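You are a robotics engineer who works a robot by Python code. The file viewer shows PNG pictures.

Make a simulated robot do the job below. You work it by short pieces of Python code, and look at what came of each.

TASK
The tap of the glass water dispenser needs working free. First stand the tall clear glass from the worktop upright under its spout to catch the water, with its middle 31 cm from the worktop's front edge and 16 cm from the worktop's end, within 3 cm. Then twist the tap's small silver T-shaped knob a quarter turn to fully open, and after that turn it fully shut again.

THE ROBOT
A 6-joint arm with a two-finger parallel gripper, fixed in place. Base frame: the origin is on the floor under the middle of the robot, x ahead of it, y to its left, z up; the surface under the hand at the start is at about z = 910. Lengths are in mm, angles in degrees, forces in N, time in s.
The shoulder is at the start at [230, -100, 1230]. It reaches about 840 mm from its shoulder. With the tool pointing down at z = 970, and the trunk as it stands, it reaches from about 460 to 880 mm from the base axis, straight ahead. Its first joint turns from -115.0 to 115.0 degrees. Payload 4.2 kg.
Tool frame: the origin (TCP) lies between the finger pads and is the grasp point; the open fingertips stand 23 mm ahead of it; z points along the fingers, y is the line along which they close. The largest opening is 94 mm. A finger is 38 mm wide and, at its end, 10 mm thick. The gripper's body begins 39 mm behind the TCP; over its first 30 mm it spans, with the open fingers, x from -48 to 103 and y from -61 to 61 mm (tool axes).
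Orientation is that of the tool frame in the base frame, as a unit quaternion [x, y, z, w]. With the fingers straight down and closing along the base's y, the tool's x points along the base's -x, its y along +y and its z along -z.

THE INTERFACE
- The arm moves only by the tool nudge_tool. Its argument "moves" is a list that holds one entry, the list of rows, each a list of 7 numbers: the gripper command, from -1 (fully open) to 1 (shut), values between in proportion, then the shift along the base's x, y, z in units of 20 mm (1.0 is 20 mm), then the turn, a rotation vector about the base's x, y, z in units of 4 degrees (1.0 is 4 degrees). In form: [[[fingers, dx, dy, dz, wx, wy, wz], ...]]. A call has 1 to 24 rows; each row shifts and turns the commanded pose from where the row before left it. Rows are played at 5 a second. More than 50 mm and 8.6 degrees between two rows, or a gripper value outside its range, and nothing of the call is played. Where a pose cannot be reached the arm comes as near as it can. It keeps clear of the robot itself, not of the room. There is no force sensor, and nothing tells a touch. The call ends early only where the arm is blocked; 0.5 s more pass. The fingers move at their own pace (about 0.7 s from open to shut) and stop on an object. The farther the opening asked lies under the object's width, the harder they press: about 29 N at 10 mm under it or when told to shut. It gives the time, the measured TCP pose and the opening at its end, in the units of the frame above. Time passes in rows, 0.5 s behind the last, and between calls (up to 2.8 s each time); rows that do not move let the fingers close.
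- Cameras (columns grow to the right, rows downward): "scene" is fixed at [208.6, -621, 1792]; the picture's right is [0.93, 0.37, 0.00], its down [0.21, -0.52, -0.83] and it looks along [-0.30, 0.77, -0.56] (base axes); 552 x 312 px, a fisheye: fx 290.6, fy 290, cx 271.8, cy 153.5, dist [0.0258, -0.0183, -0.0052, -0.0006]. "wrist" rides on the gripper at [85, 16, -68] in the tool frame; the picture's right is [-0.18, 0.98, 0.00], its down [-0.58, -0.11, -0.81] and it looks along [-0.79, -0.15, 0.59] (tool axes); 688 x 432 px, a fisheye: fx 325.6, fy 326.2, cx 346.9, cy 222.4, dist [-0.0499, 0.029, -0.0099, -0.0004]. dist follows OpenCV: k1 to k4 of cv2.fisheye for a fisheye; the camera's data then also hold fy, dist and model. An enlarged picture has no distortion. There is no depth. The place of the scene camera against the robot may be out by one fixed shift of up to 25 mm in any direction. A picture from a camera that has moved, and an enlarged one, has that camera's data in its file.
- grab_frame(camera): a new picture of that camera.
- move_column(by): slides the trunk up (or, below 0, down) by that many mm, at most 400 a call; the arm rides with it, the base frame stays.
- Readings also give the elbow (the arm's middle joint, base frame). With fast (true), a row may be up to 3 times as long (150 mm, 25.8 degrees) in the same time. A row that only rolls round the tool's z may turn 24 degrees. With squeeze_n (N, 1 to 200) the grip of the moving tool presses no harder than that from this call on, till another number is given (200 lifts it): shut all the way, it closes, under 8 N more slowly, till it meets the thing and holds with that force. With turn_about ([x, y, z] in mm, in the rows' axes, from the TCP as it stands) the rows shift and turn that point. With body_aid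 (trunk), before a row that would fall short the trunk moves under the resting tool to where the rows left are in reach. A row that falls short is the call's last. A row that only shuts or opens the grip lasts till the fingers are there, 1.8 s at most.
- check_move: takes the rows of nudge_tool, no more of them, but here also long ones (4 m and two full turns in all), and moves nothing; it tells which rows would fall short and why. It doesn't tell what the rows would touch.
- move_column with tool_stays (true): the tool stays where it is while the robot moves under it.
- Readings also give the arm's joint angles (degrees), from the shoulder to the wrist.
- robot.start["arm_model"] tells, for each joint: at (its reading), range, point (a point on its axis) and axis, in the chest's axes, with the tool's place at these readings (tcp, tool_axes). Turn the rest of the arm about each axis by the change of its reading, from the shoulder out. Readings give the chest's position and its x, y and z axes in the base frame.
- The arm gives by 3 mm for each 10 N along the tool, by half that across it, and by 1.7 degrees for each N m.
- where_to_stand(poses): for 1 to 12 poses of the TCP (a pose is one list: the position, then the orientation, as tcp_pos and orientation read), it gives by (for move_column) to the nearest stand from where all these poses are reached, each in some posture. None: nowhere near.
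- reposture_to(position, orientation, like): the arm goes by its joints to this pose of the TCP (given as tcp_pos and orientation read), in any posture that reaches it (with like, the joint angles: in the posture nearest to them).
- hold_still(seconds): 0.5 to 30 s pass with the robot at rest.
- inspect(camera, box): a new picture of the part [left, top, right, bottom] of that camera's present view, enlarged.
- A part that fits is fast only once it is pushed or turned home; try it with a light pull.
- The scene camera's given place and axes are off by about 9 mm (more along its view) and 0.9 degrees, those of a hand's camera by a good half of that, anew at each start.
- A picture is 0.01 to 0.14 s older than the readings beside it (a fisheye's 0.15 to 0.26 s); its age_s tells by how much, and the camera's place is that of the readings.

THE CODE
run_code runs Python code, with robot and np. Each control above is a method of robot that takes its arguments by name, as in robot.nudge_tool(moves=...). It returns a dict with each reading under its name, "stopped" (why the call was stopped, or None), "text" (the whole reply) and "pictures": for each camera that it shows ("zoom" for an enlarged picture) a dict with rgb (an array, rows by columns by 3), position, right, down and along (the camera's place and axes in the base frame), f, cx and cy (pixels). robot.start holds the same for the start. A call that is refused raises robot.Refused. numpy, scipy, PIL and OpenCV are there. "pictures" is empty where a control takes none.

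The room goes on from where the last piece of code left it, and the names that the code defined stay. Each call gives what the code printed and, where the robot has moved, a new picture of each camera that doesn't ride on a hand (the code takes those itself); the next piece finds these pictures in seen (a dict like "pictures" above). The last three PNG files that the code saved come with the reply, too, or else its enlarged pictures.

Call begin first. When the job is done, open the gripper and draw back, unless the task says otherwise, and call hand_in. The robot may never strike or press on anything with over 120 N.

Request:
begin()

```text
The code runs in /workdir/runs/start0.
time: 0.0
tcp_pos: [603.7, 28.8, 1359.1]
orientation: [-0.001, 1.0, 0.0, 0.0]
grip_width: 93.9
joint angles: [-19.1, 7.8, 0.0, 95.4, 0.1, 76.8, 19.0]
elbow: [305.5, -71.9, 1572.4]
trunk travel left (down, up): [-825.0, 165.0]
chest position: [230.4, -0.8, 1230.1]
chest axes: [[1.0, 0.0, 0.0], [0.0, 1.0, 0.0], [0.0, 0.0, 1.0]]
at 0 s; pictures: scene
```

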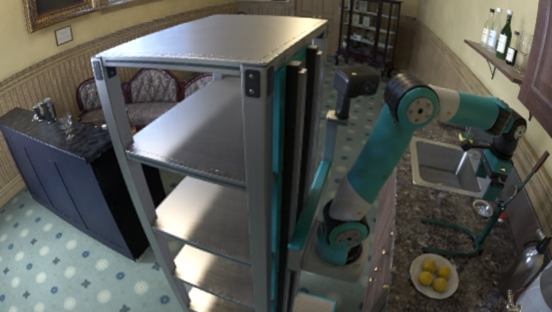

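```python
print(robot.start['text'] if 'text' in robot.start else robot.start.keys())
print(robot.start['arm_model'])
from PIL import Image
r=robot.grab_frame(camera='wrist')
print(r['text'])
p=r['pictures']['wrist']
print({k:v for k,v in p.items() if k!='rgb'})
Image.fromarray(p['rgb']).resize((1376,864),Image.LANCZOS).save('w.png')
r=robot.inspect(camera='scene',box=[370,100,552,312])
z=r['pictures']['zoom']
print({k:v for k,v in z.items() if k!='rgb'}, z['rgb'].shape)
Image.fromarray(z['rgb']).save('z.png')
```

```text
time: 0.0
tcp_pos: [603.7, 28.8, 1359.1]
orientation: [-0.001, 1.0, 0.0, 0.0]
grip_width: 93.9
joint angles: [-19.1, 7.8, 0.0, 95.4, 0.1, 76.8, 19.0]
elbow: [305.5, -71.9, 1572.4]
trunk travel left (down, up): [-825.0, 165.0]
chest position: [230.4, -0.8, 1230.1]
chest axes: [[1.0, 0.0, 0.0], [0.0, 1.0, 0.0], [0.0, 0.0, 1.0]]
{'at': [-19.05, 7.79, 0.0, 95.42, 0.05, 76.78, 19.0], 'range': [[-112.0, 112.0], [-18.0, 155.0], [0.0, 0.0], [2.0, 147.0], [-84.0, 84.0], [-115.0, 115.0], [-172.0, 172.0]], 'point': [[-0.1, -100.0, -99.9], [-0.1, -99.9, 0.1], [13.4, -95.3, 104.1], [78.9, -72.6, 341.7], [302.3, 4.5, 323.7], [372.3, 28.6, 306.4], [372.3, 28.6, 236.4]], 'axis': [[0.0, 0.0, -1.0], [-0.3265, 0.9452, -0.0001], [0.0, 0.0, 0.0], [-0.3265, 0.9452, -0.0001], [-0.216, -0.0747, -0.9735], [-0.3256, 0.9455, -0.0003], [0.0002, -0.0002, -1.0]], 'slides': [False, False, False, False, False, False, False], 'tcp': [372.3, 28.6, 129.4], 'tool_axes': [[-1.0, -0.0001, -0.0002], [-0.0001, 1.0, -0.0002], [0.0002, -0.0002, -1.0]]}
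taken
{'position': array([ 516.1,   44.1, 1428. ]), 'right': array([ 1.839e-01,  9.829e-01, -4.000e-04]), 'down': array([ 0.5806, -0.1083,  0.8069]), 'along': array([ 0.7932, -0.1486, -0.5906]), 'f': 325.6, 'cx': 346.9, 'cy': 222.4, 'fy': 326.2, 'dist': array([-0.0499,  0.029 , -0.0099, -0.0004]), 'model': 'fisheye', 'age_s': 0.195}
{'position': array([ 208.6, -621. , 1792. ]), 'right': array([0.9307, 0.3658, 0.    ]), 'down': array([ 0.2061, -0.5244, -0.8262]), 'along': array([-0.3022,  0.7689, -0.5634]), 'f': 386.1, 'cx': -137.0, 'cy': 134.6, 'age_s': 0.22} (552, 552, 3)
at 0 s; pictures: w.png, z.png
```

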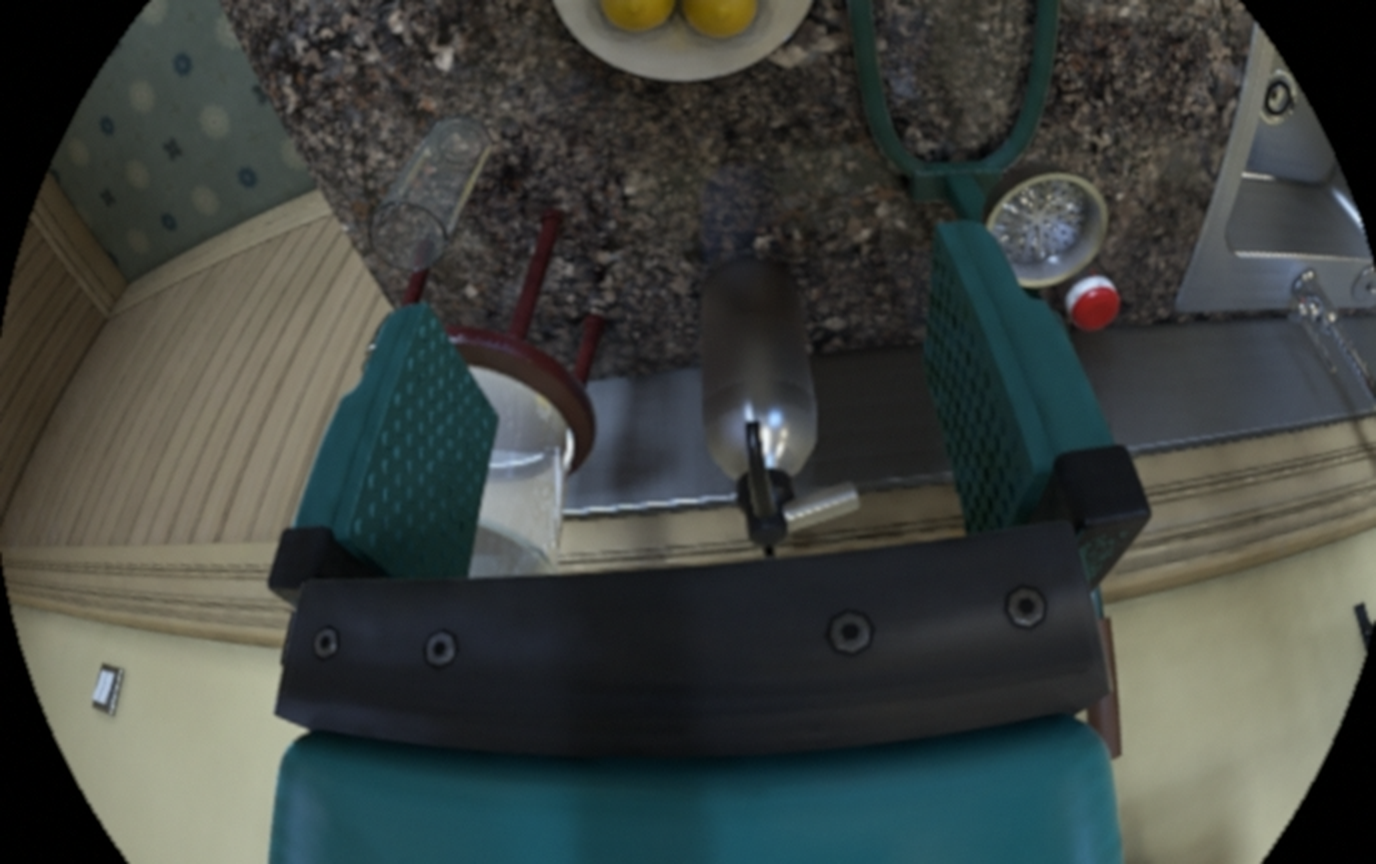

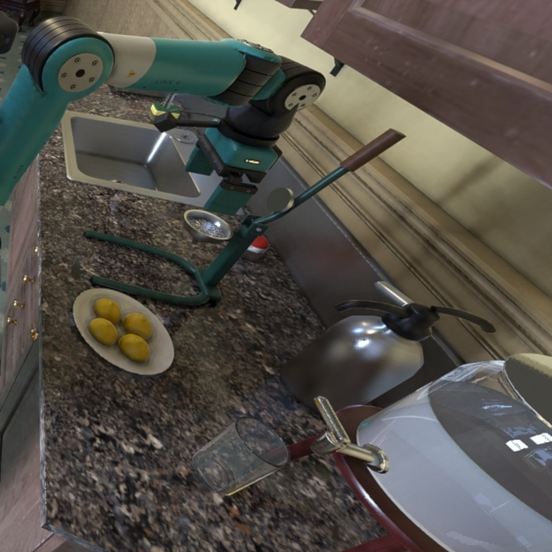

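```python
import cv2
from scipy.spatial.transform import Rotation as R
def ray(p,u,v):
    if p.get('model')=='fisheye':
        K=np.array([[p['f'],0,p['cx']],[0,p['fy'],p['cy']],[0,0,1.]])
        xd=(u-p['cx'])/p['f']; yd=(v-p['cy'])/p['fy']
        td=np.hypot(xd,yd); k=p['dist']; t=td
        for i in range(30):
            f=t*(1+k[0]*t**2+k[1]*t**4+k[2]*t**6+k[3]*t**8)-td
            df=1+3*k[0]*t**2+5*k[1]*t**4+7*k[2]*t**6+9*k[3]*t**8
            t-=f/df
        s=np.sin(t)/max(td,1e-9)
        d=np.array([xd*s,yd*s,np.cos(t)])
    else:
        d=np.array([(u-p['cx'])/p['f'],(v-p['cy'])/p['f'],1.])
    w=d[0]*np.array(p['right'])+d[1]*np.array(p['down'])+d[2]*np.array(p['along'])
    return np.array(p['position'],float), w/np.linalg.norm(w)
def onz(p,u,v,z=910):
    o,d=ray(p,u,v); return o+d*(z-o[2])/d[2]
def proj(p,X):
    X=np.array(X,float)-p['position']
    c=np.array([X@p['right'],X@p['down'],X@p['along']])
    if p.get('model')=='fisheye':
        rr=np.hypot(c[0],c[1]); t=np.arctan2(rr,c[2]); k=p['dist']
        td=t*(1+k[0]*t**2+k[1]*t**4+k[2]*t**6+k[3]*t**8)
        return np.array([p['cx']+p['f']*td*c[0]/rr,p['cy']+p['fy']*td*c[1]/rr])
    return np.array([p['cx']+p['f']*c[0]/c[2],p['cy']+p['f']*c[1]/c[2]])
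def tri(obs):
    A=np.zeros((3,3));b=np.zeros(3);rs=[]
    for p,u,v in obs:
        o,d=ray(p,u,v);M=np.eye(3)-np.outer(d,d);A+=M;b+=M@o;rs.append((o,d))
    X=np.linalg.solve(A,b)
    return X,[round(float(np.linalg.norm(np.cross(X-o,d))),1) for o,d in rs]
np.set_printoptions(precision=1,suppress=True)
P={}
P['w0']=p; P['s0']=z
def zoom(cam,box,name,scale=1.6):
    r=robot.inspect(camera=cam,box=box); z=r['pictures']['zoom']; P[name]=z
    im=Image.fromarray(z['rgb']); im.resize((int(im.width*scale),int(im.height*scale)),Image.LANCZOS).save(name+'.png')
    print(name,z['rgb'].shape,'shown x',scale)
    return z
zoom('scene',[450,230,552,312],'s1',2)
zoom('wrist',[150,30,310,190],'w1',2)
for nm,uv in dict(glassbase=(460/2,145/2),edge1=(225/2,0),edge2=(385/2,295/2),leg1=(551/2,215/2),leg2=(594/2,318/2),siph=(750/2,290/2),wall=(900/2,348/2)).items():
    print(nm,onz(P['w0'],*uv))
for nm,uv in dict(glassbase=(215,470),corner=(45,528),front=(40,200),end=(100,552)).items():
    print(nm,onz(P['s0'],*uv))
```

```text
s1 (552, 552, 3) shown x 2
w1 (688, 688, 3) shown x 2
glassbase [ 724.6 -209.3  910. ]
edge1 [ 487.4 -369.6  910. ]
edge2 [ 870.6 -373.3  910. ]
leg1 [ 823.4 -151.9  910. ]
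leg2 [ 963.5 -149.9  910. ]
siph [956.   20.9 910. ]
wall [1068.5  185.   910. ]
glassbase [ 708.  -175.7  910. ]
corner [ 426.1 -365.5  910. ]
front [408.5 442.1 910. ]
end [ 506.5 -362.7  910. ]
at 0 s; pictures: s1.png, w1.png
```

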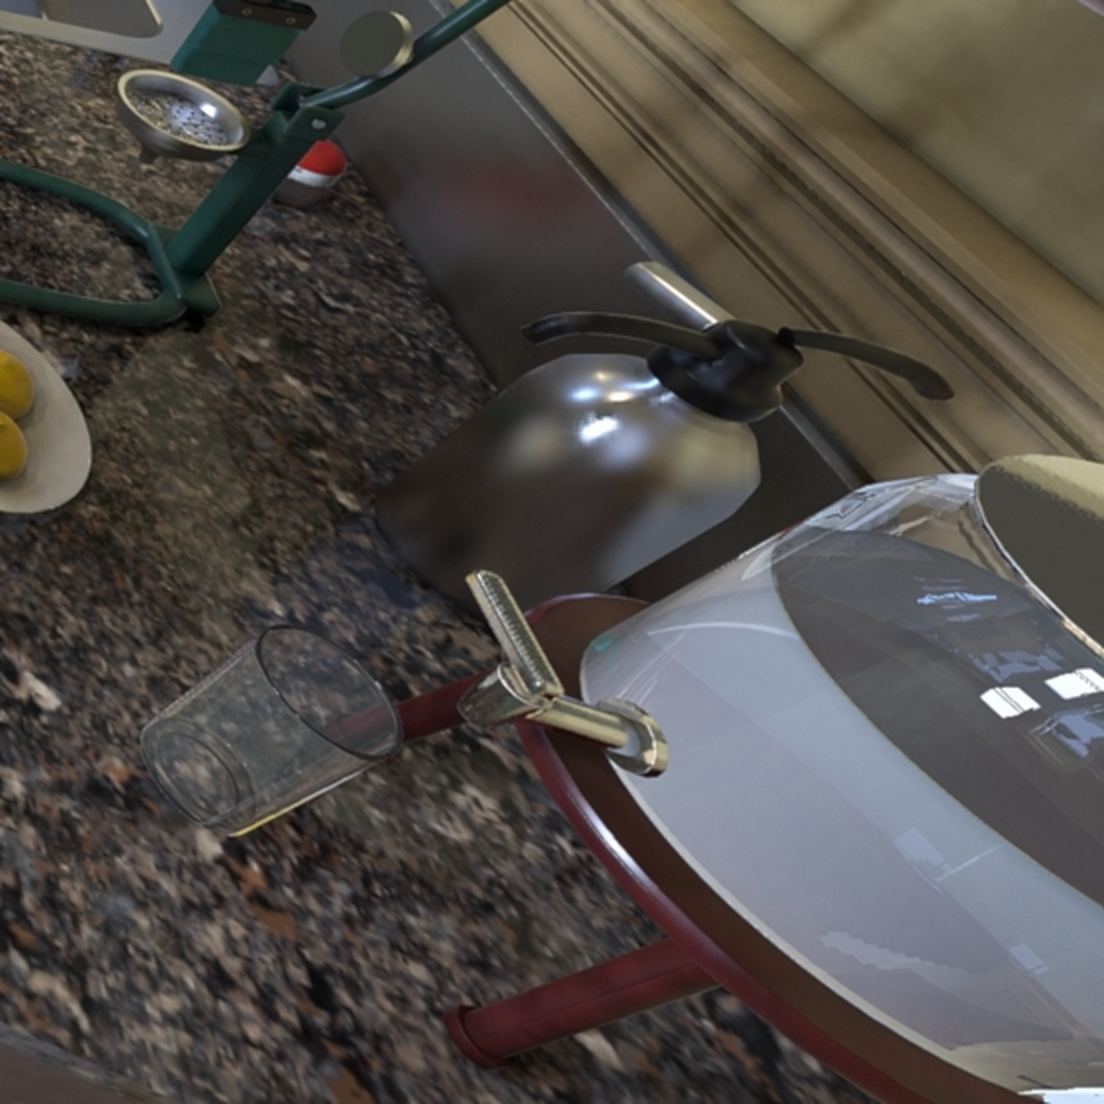

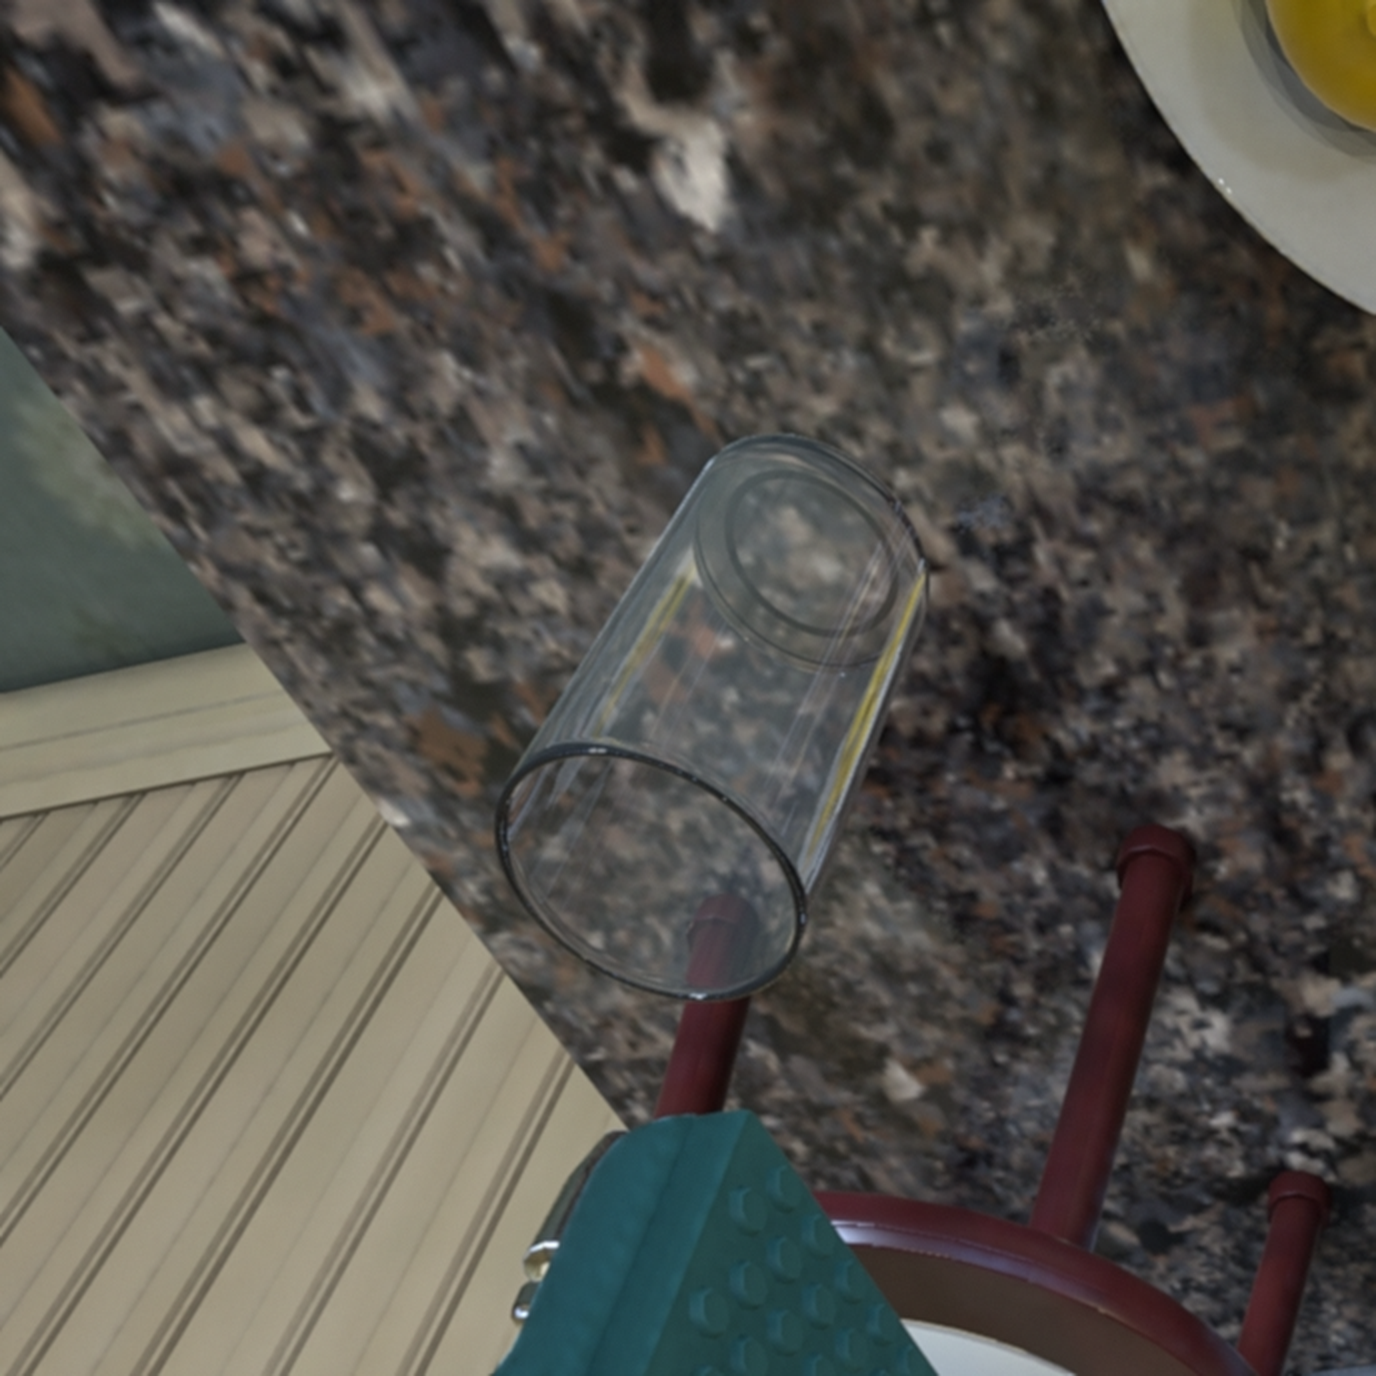

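```python
print('rim',tri([(P['w1'],650/2,872/2),(P['s1'],328/2,692/2)]))
print('base',tri([(P['w1'],812/2,552/2),(P['s1'],197/2,772/2)]))
print('leg',tri([(P['w1'],722/2,925/2),(P['s1'],470/2,1035/2)]))
print('white spot',tri([(P['w1'],690/2,170/2),(P['s1'],205/2,840/2)]))
zoom('scene',[380,60,552,232],'s2',2)
zoom('scene',[370,220,470,312],'s3',2)
```

```text
rim (array([ 701.9, -190.9, 1076.2]), [8.3, 8.3])
base (array([ 701.7, -191.7,  936.1]), [10.4, 10.4])
leg (array([ 799.6, -273.8,  939. ]), [7.1, 7.1])
white spot (array([ 669.6, -209.7,  901.7]), [30.7, 30.7])
s2 (552, 552, 3) shown x 2
s3 (552, 552, 3) shown x 2
at 0 s; pictures: s2.png, s3.png
```

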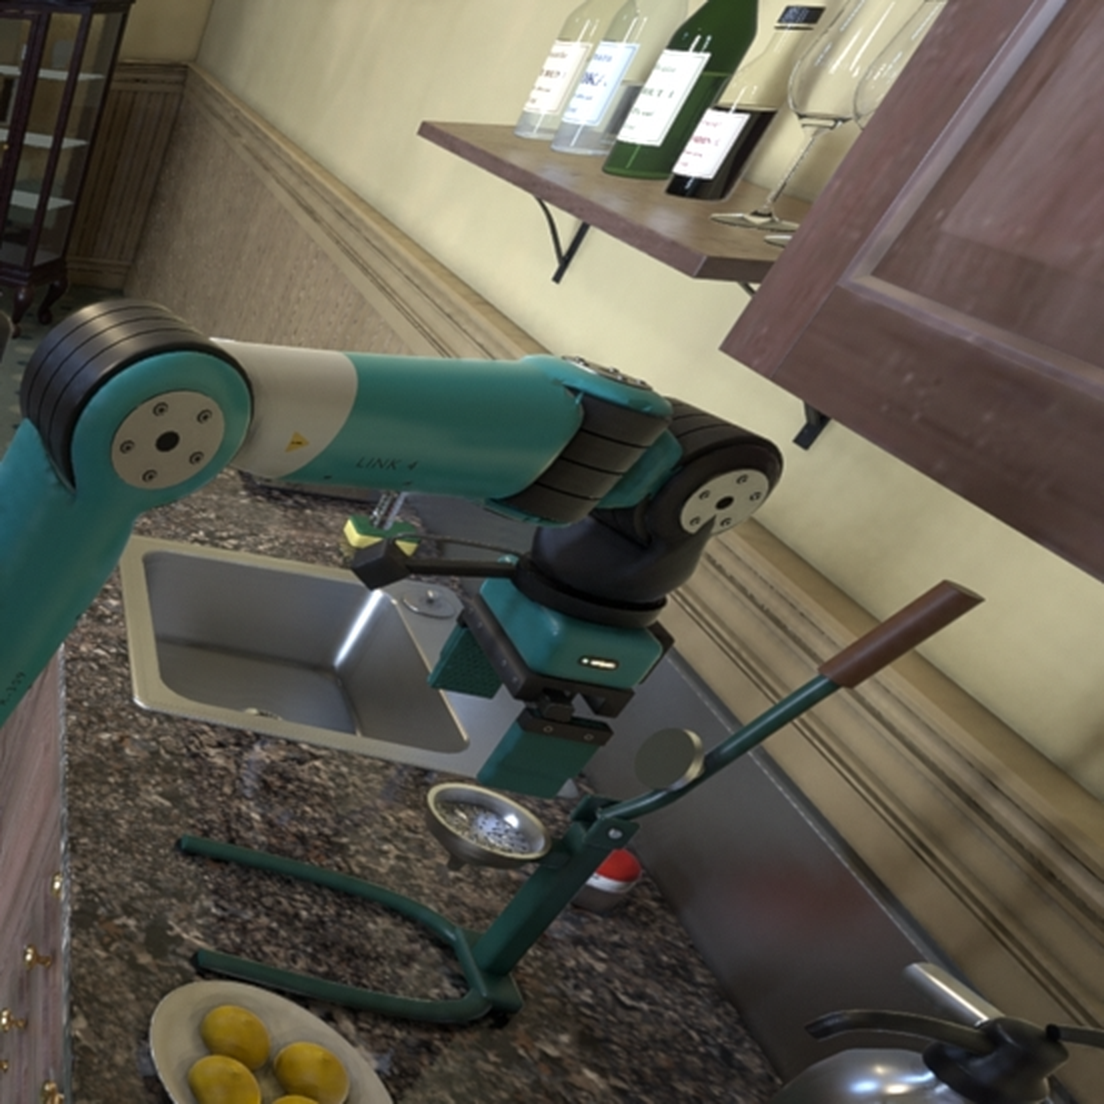

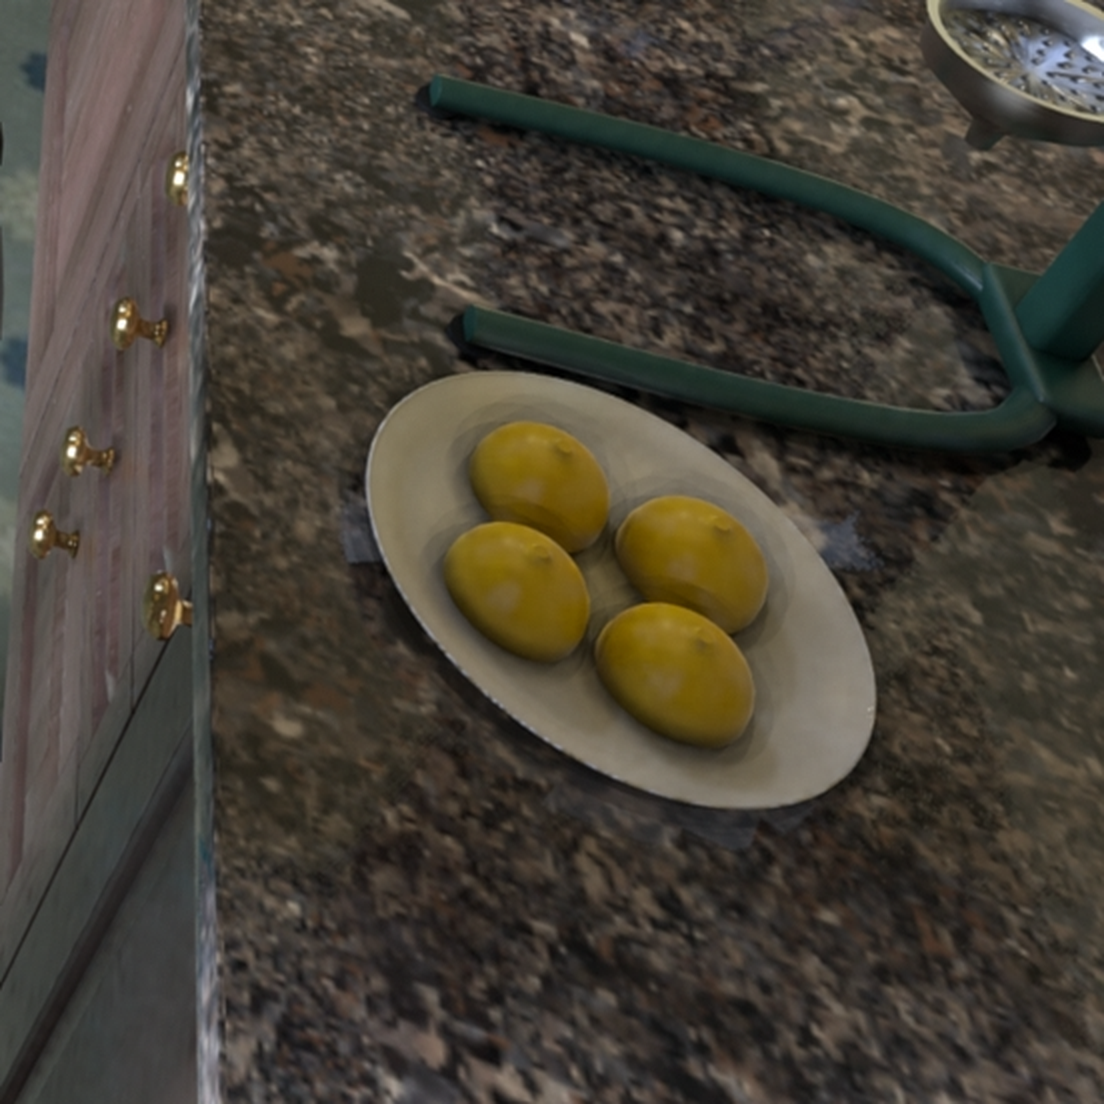

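```python
state={'pos':np.array(robot.start['tcp_pos'],float),'q':np.array(robot.start['orientation'],float),'g':-1.0}
def upd(r):
    state['pos']=np.array(r['tcp_pos'],float); state['q']=np.array(r['orientation'],float); state['r']=r
def show(r):
    print('t',r['time'],'pos',r['tcp_pos'],'q',r['orientation'],'w',r['grip_width'],'j',r.get('joint angles'),'stopped',r['stopped'])
def mkrows(pos,rot=None,g=None,step=20.,astep=4.,p0=None,r0=None):
    p0=state['pos'] if p0 is None else np.array(p0,float)
    r0=R.from_quat(state['q']) if r0 is None else r0
    g=state['g'] if g is None else g
    d=np.array(pos,float)-p0
    rv=np.zeros(3) if rot is None else (rot*r0.inv()).as_rotvec(degrees=True)
    n=max(1,int(np.ceil(max(np.linalg.norm(d)/step,np.linalg.norm(rv)/astep))))
    return [[g]+list(d/n/20)+list(rv/n/4) for i in range(n)]
def play(rows,**kw):
    for i in range(0,len(rows),24):
        r=robot.nudge_tool(moves=[[list(map(float,x)) for x in rows[i:i+24]]],**kw); upd(r); state['g']=rows[min(i+23,len(rows)-1)][0]
        if r['stopped']: print(r['text']); break
    show(r); return r
def go(pos,rot=None,g=None,step=20.,astep=4.,**kw):
    return play(mkrows(pos,rot,g,step,astep),**kw)
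def chk(wps):
    rows=[];p0=state['pos'];r0=R.from_quat(state['q'])
    for pos,rot in wps:
        rot=r0 if rot is None else rot
        rows+=mkrows(pos,rot,None,1e4,170,p0,r0); p0=np.array(pos,float); r0=rot
    r=robot.check_move(moves=[[list(map(float,x)) for x in rows]]); print(r['text']); return r
def wpic(name,scale=2,flip=False):
    r=robot.grab_frame(camera='wrist'); p=r['pictures']['wrist']; P[name]=p
    im=Image.fromarray(p['rgb']).resize((688*scale,432*scale),Image.LANCZOS)
    if flip: im=im.rotate(180)
    im.save(name+'.png'); return p
DOWN=R.from_quat([0,1,0,0])
chk([((540,-200,1330),DOWN)])
```

```text
every row is in reach
at 0 s; pictures: scene
```

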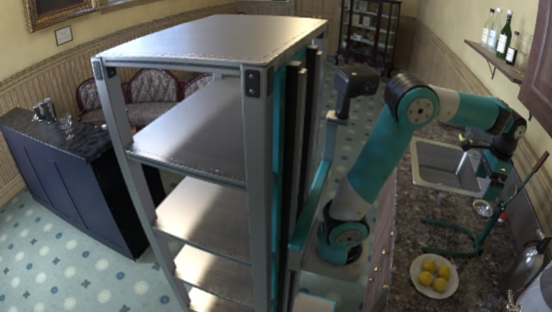

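```python
go((540,-200,1330),DOWN)
wpic('w2');
```

```text
t 3.0 pos [538.7, -200.3, 1329.1] q [-0.001, 1.0, 0.0, 0.0] w 93.9 j [18.1, -2.5, 0.0, 113.1, -0.2, 69.4, -18.0] stopped None
at 3 s; pictures: scene, w2.png
```

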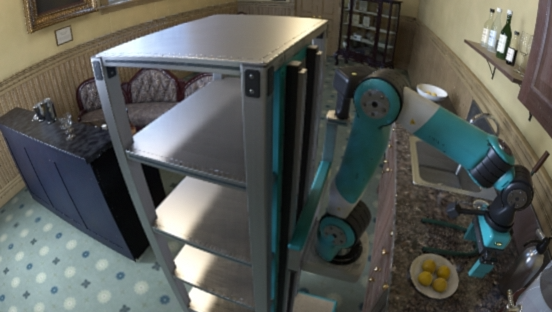

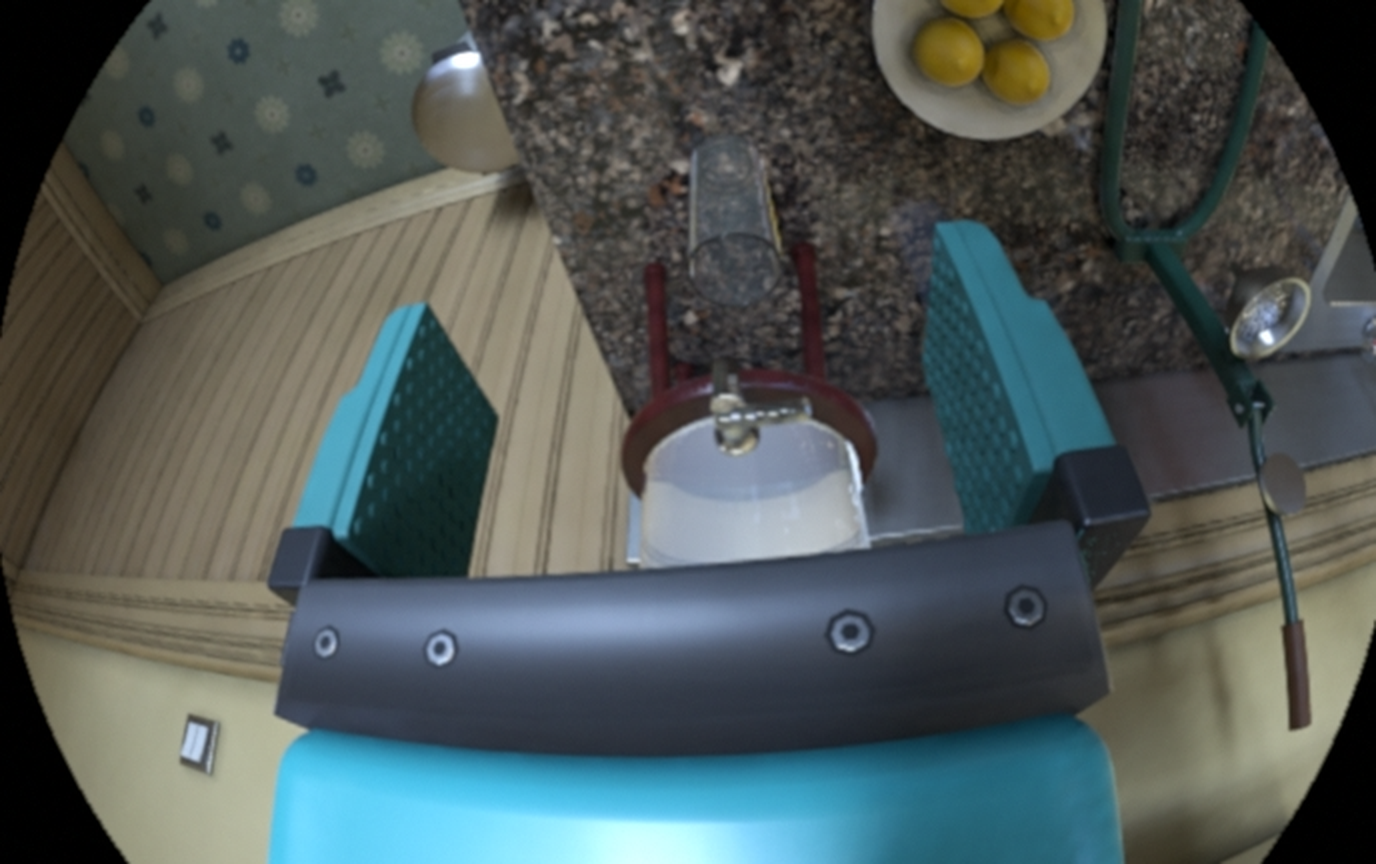

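```python
zoom('wrist',[290,50,450,240],'w2a',2)
zoom('wrist',[335,160,425,250],'w2b',1.6)
zoom('scene',[490,265,552,312],'s4',2);
```

```text
w2a (688, 688, 3) shown x 2
w2b (688, 688, 3) shown x 1.6
s4 (552, 552, 3) shown x 2
at 3 s; pictures: w2a.png, w2b.png, s4.png
```

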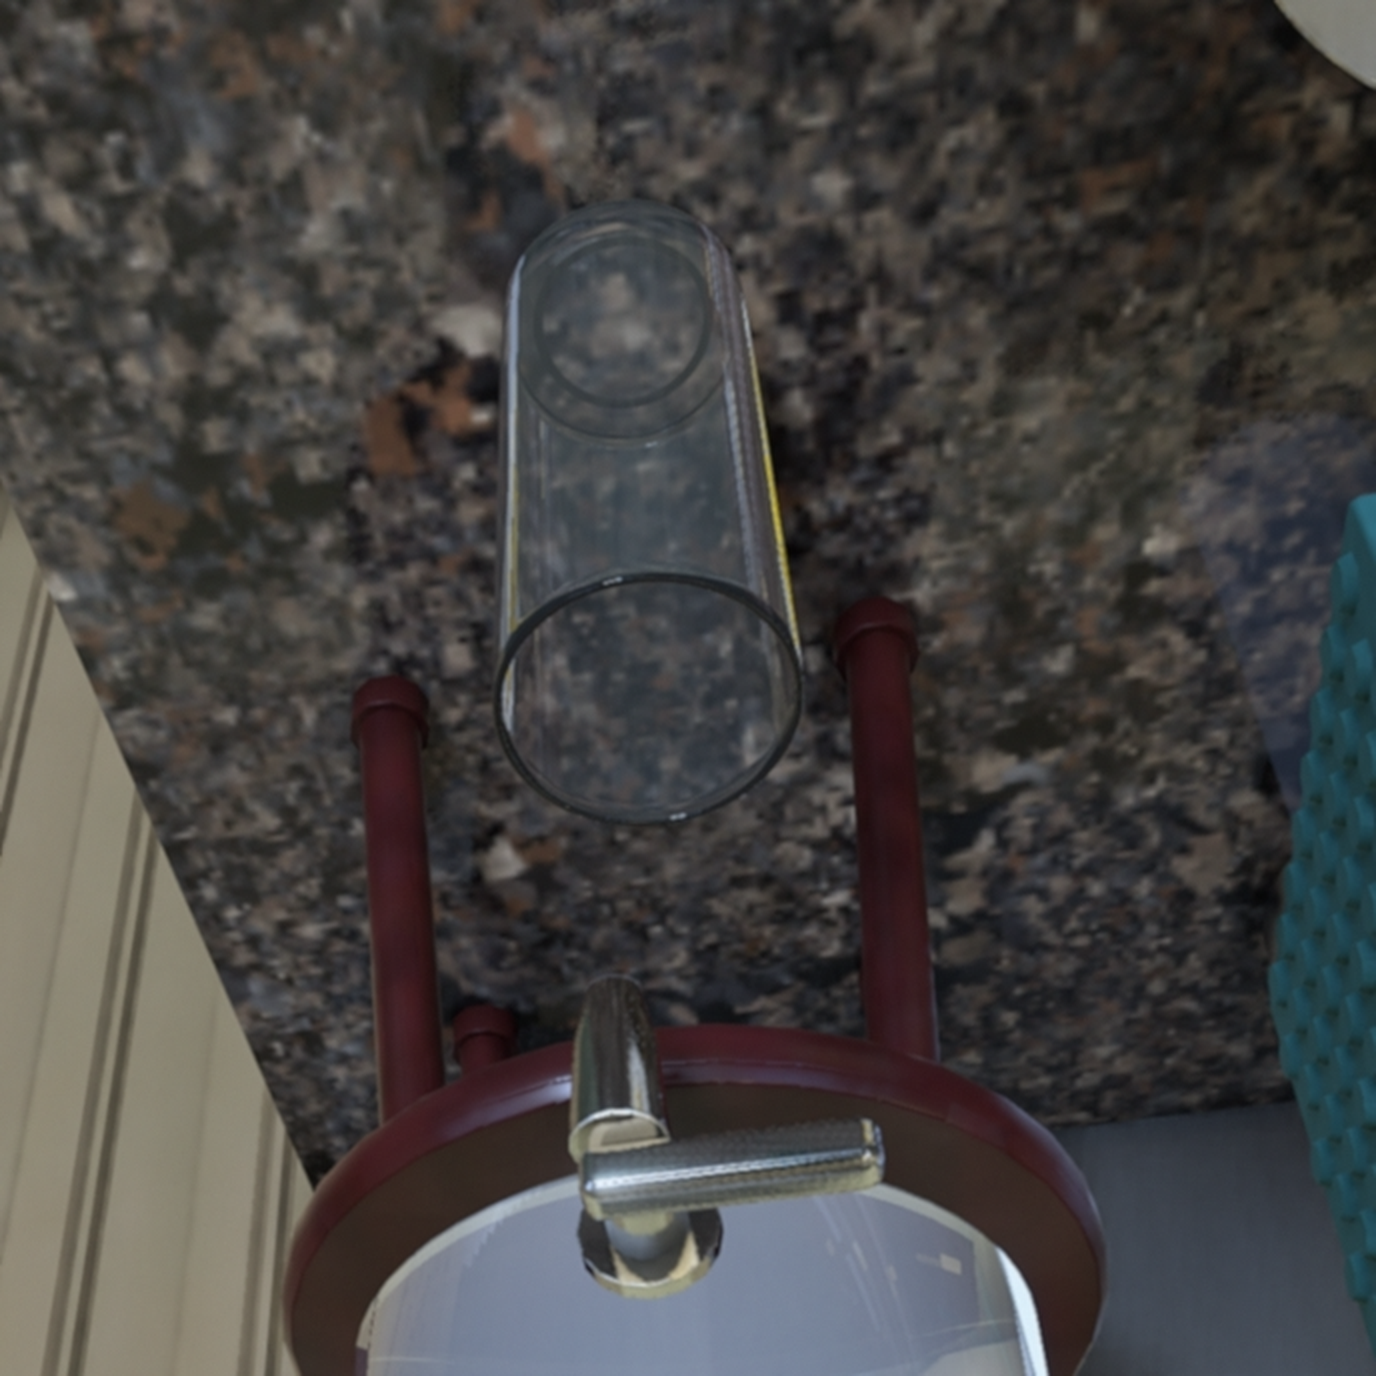

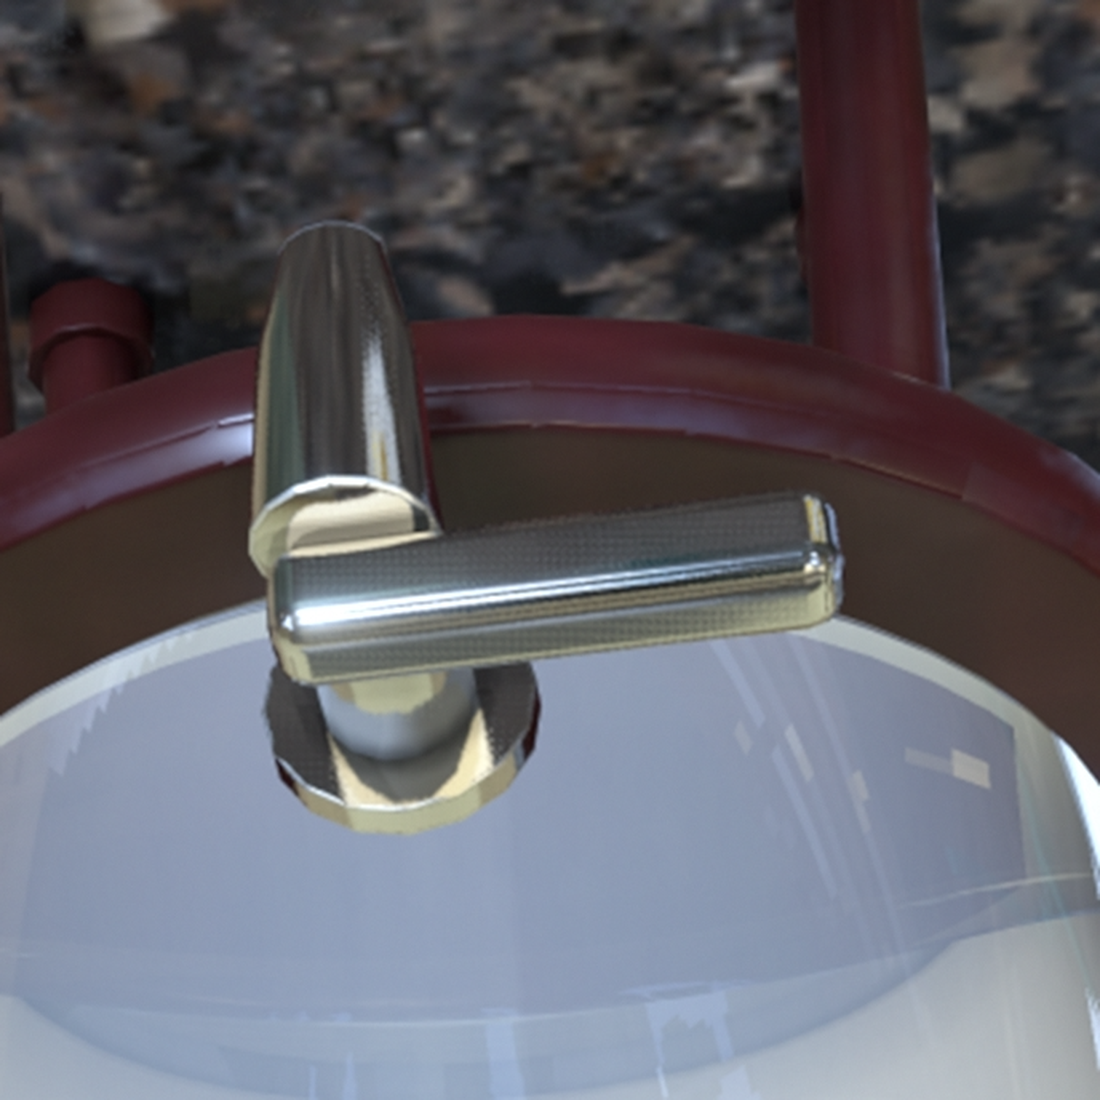

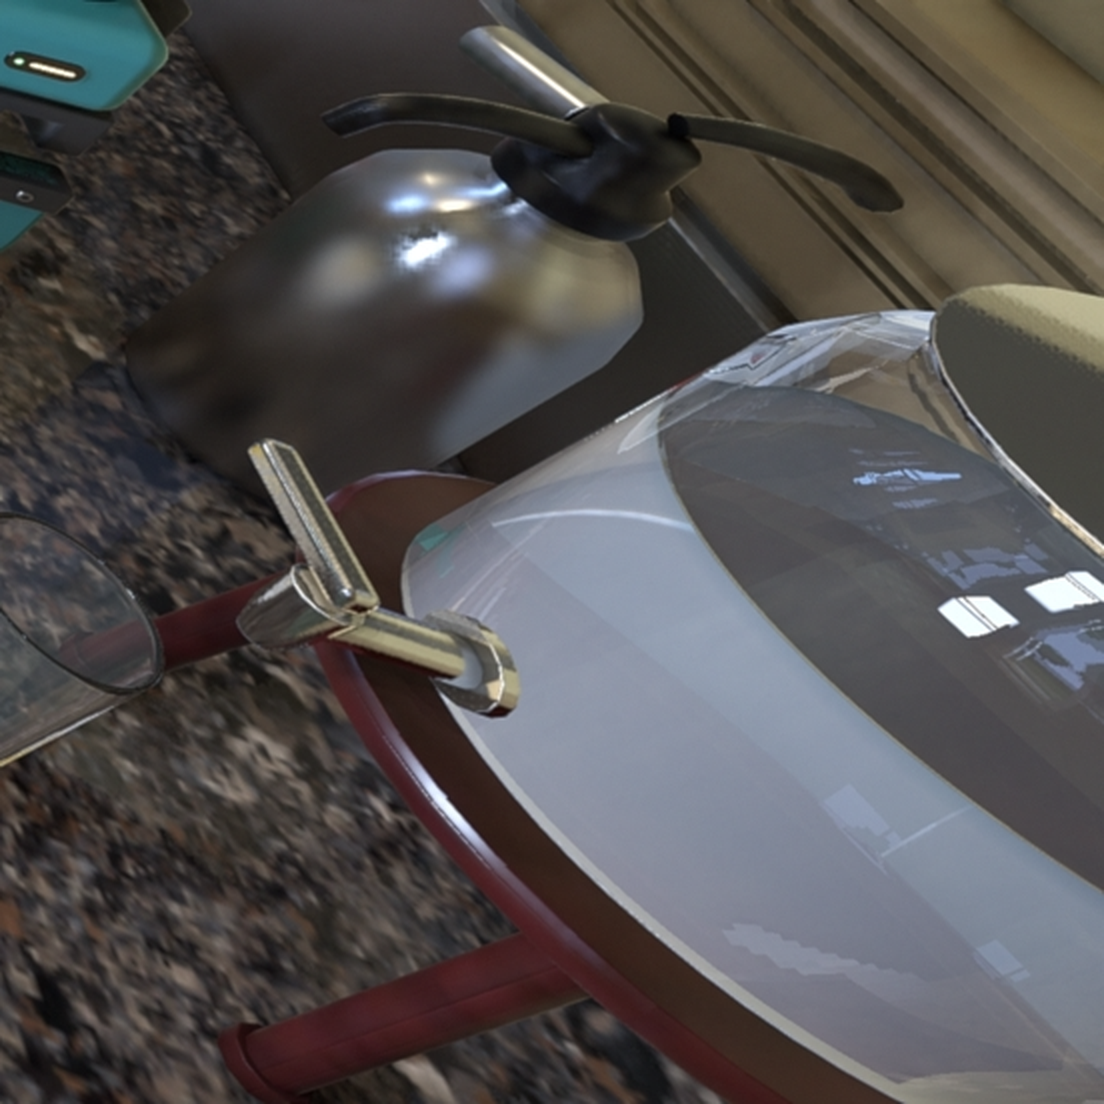

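```python
print('rim',tri([(P['w1'],650/2,872/2),(P['w2a'],649/2,698/2)]))
print('base',tri([(P['w1'],812/2,552/2),(P['w2a'],623/2,320/2)]))
print('legR',tri([(P['w1'],722/2,925/2),(P['w2a'],390/2,712/2)]))
print('legL',tri([(P['w1'],1157/2,860/2),(P['w2a'],876/2,632/2)]))
print('spot',tri([(P['w1'],900/2,1080/2),(P['w2a'],503/2,862/2)]))
print('white',tri([(P['w0'],430/2,60/2),(P['w2'],730/2,68/2)]))
for uv in [(460,0),(522,165),(552,235),(630,420)]:
    print('edge',onz(P['w2'],uv[0]/2,uv[1]/2))
for uv in [(0,495),(320,1190)]:
    print('edge',onz(P['w2a'],uv[0]/2,uv[1]/2))
print('back',onz(P['w2a'],1050/2,1128/2),onz(P['w2a'],1290/2,1100/2))
print('lever tip',tri([(P['w2b'],828/1.6,560/1.6),(P['s4'],270/2,447/2)]))
print('lever root',tri([(P['w2b'],285/1.6,635/1.6),(P['s4'],358/2,600/2)]))
print('spout',tri([(P['w2b'],332/1.6,250/1.6),(P['s4'],255/2,630/2)]))
```

```text
rim (array([ 720.4, -206.3, 1057.9]), [1.0, 1.0])
base (array([ 721.5, -207. ,  911. ]), [1.2, 1.2])
legR (array([ 818.9, -288.9,  920.6]), [0.1, 0.1])
legL (array([ 825.4, -149.4,  912.2]), [1.6, 1.6])
spot (array([ 893.7, -270.1,  908.4]), [0.6, 0.6])
white (array([ 626.2, -190.5,  934.4]), [3.1, 3.1])
edge [ 521.9 -374.5  910. ]
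edge [ 682.2 -375.9  910. ]
edge [ 761.1 -374.2  910. ]
edge [1039.8 -372.6  910. ]
edge [ 738.1 -377.   910. ]
edge [1044.2 -370.7  910. ]
back [1058.3  -94.7  910. ] [1058.3   -9.   910. ]
lever tip (array([ 706.8, -173.7, 1193.4]), [0.6, 0.6])
lever root (array([ 714.1, -220.7, 1188.5]), [0.3, 0.3])
spout (array([ 712.7, -215.5, 1142.5]), [1.3, 1.3])
at 3 s; pictures: none, as the robot has not moved
```

```python
zoom('scene',[390,60,500,200],'s5',2)
zoom('scene',[400,70,470,140],'s6',2)
zoom('wrist',[480,0,688,260],'w2c',1.6);
```

```text
s5 (552, 552, 3) shown x 2
s6 (552, 552, 3) shown x 2
w2c (688, 688, 3) shown x 1.6
at 3 s; pictures: s5.png, s6.png, w2c.png
```

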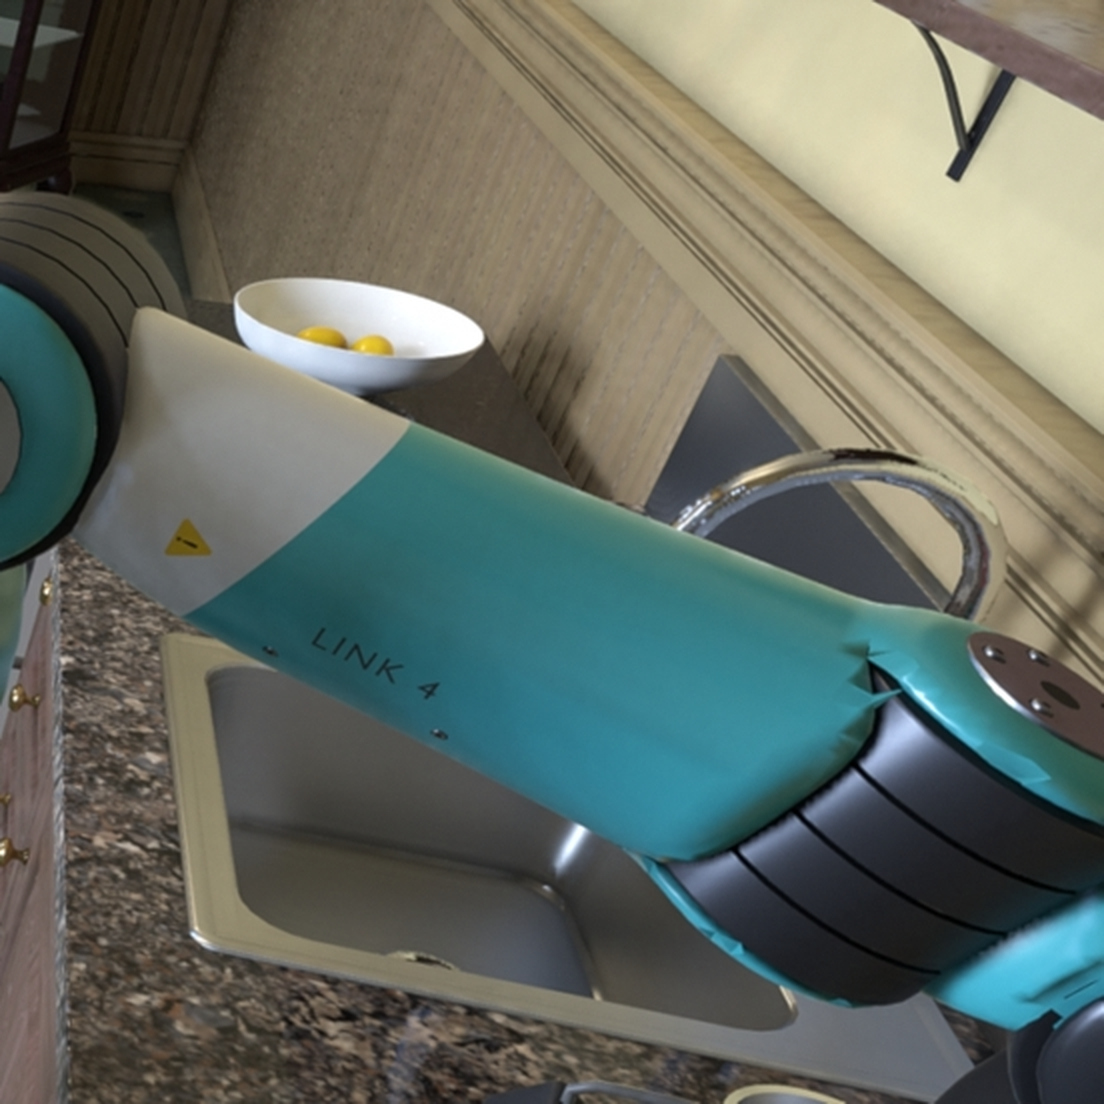

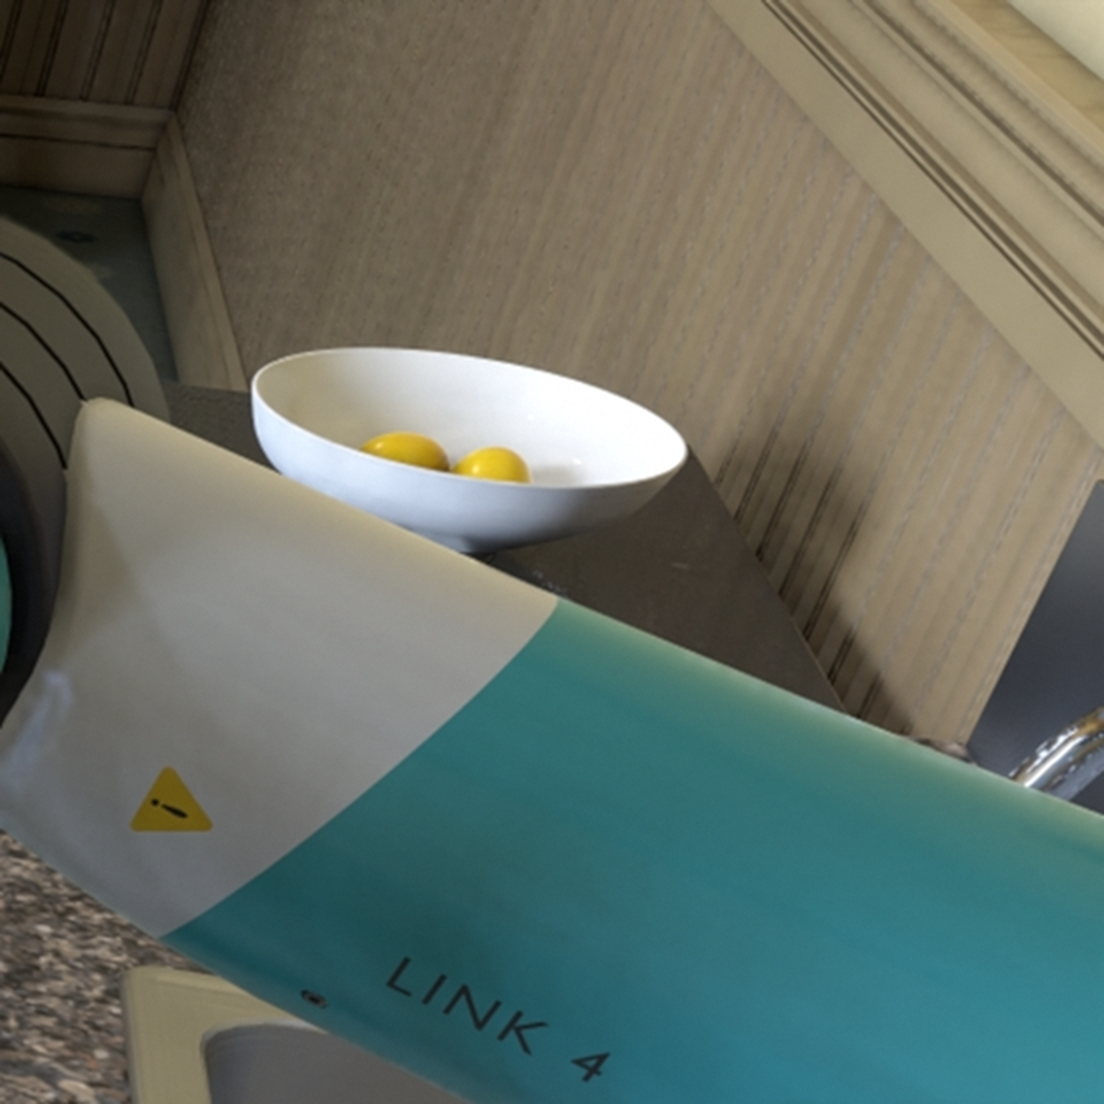

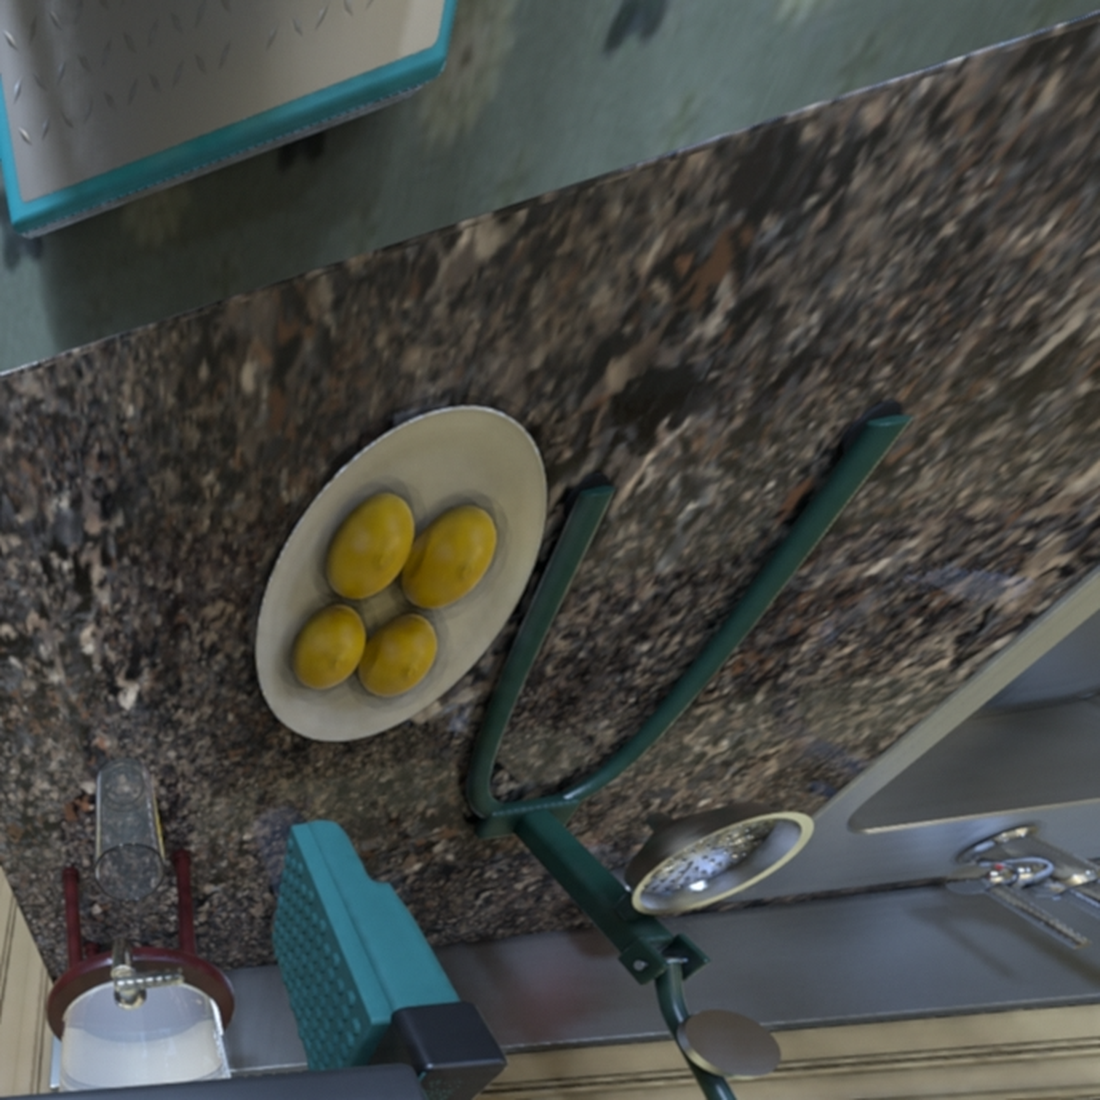

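```python
for uv in [(0,374),(250,292),(550,194),(820,104),(1098,14)]:
    print('front',onz(P['w2c'],uv[0]/1.6,uv[1]/1.6))
go((560,-330,1290),R.from_euler('z',25,degrees=True)*DOWN)
wpic('w3');
```

```text
front [ 443.6 -245.   910. ]
front [443.3 -94.3 910. ]
front [443.1  58.3 910. ]
front [442.4 174.6 910. ]
front [442.5 278.8 910. ]
t 4.8 pos [560.0, -331.6, 1291.1] q [-0.215, 0.977, 0.002, 0.001] w 93.9 j [35.1, 11.6, 0.0, 103.4, -0.5, 64.9, -59.4] stopped None
at 5 s; pictures: scene, w3.png
```

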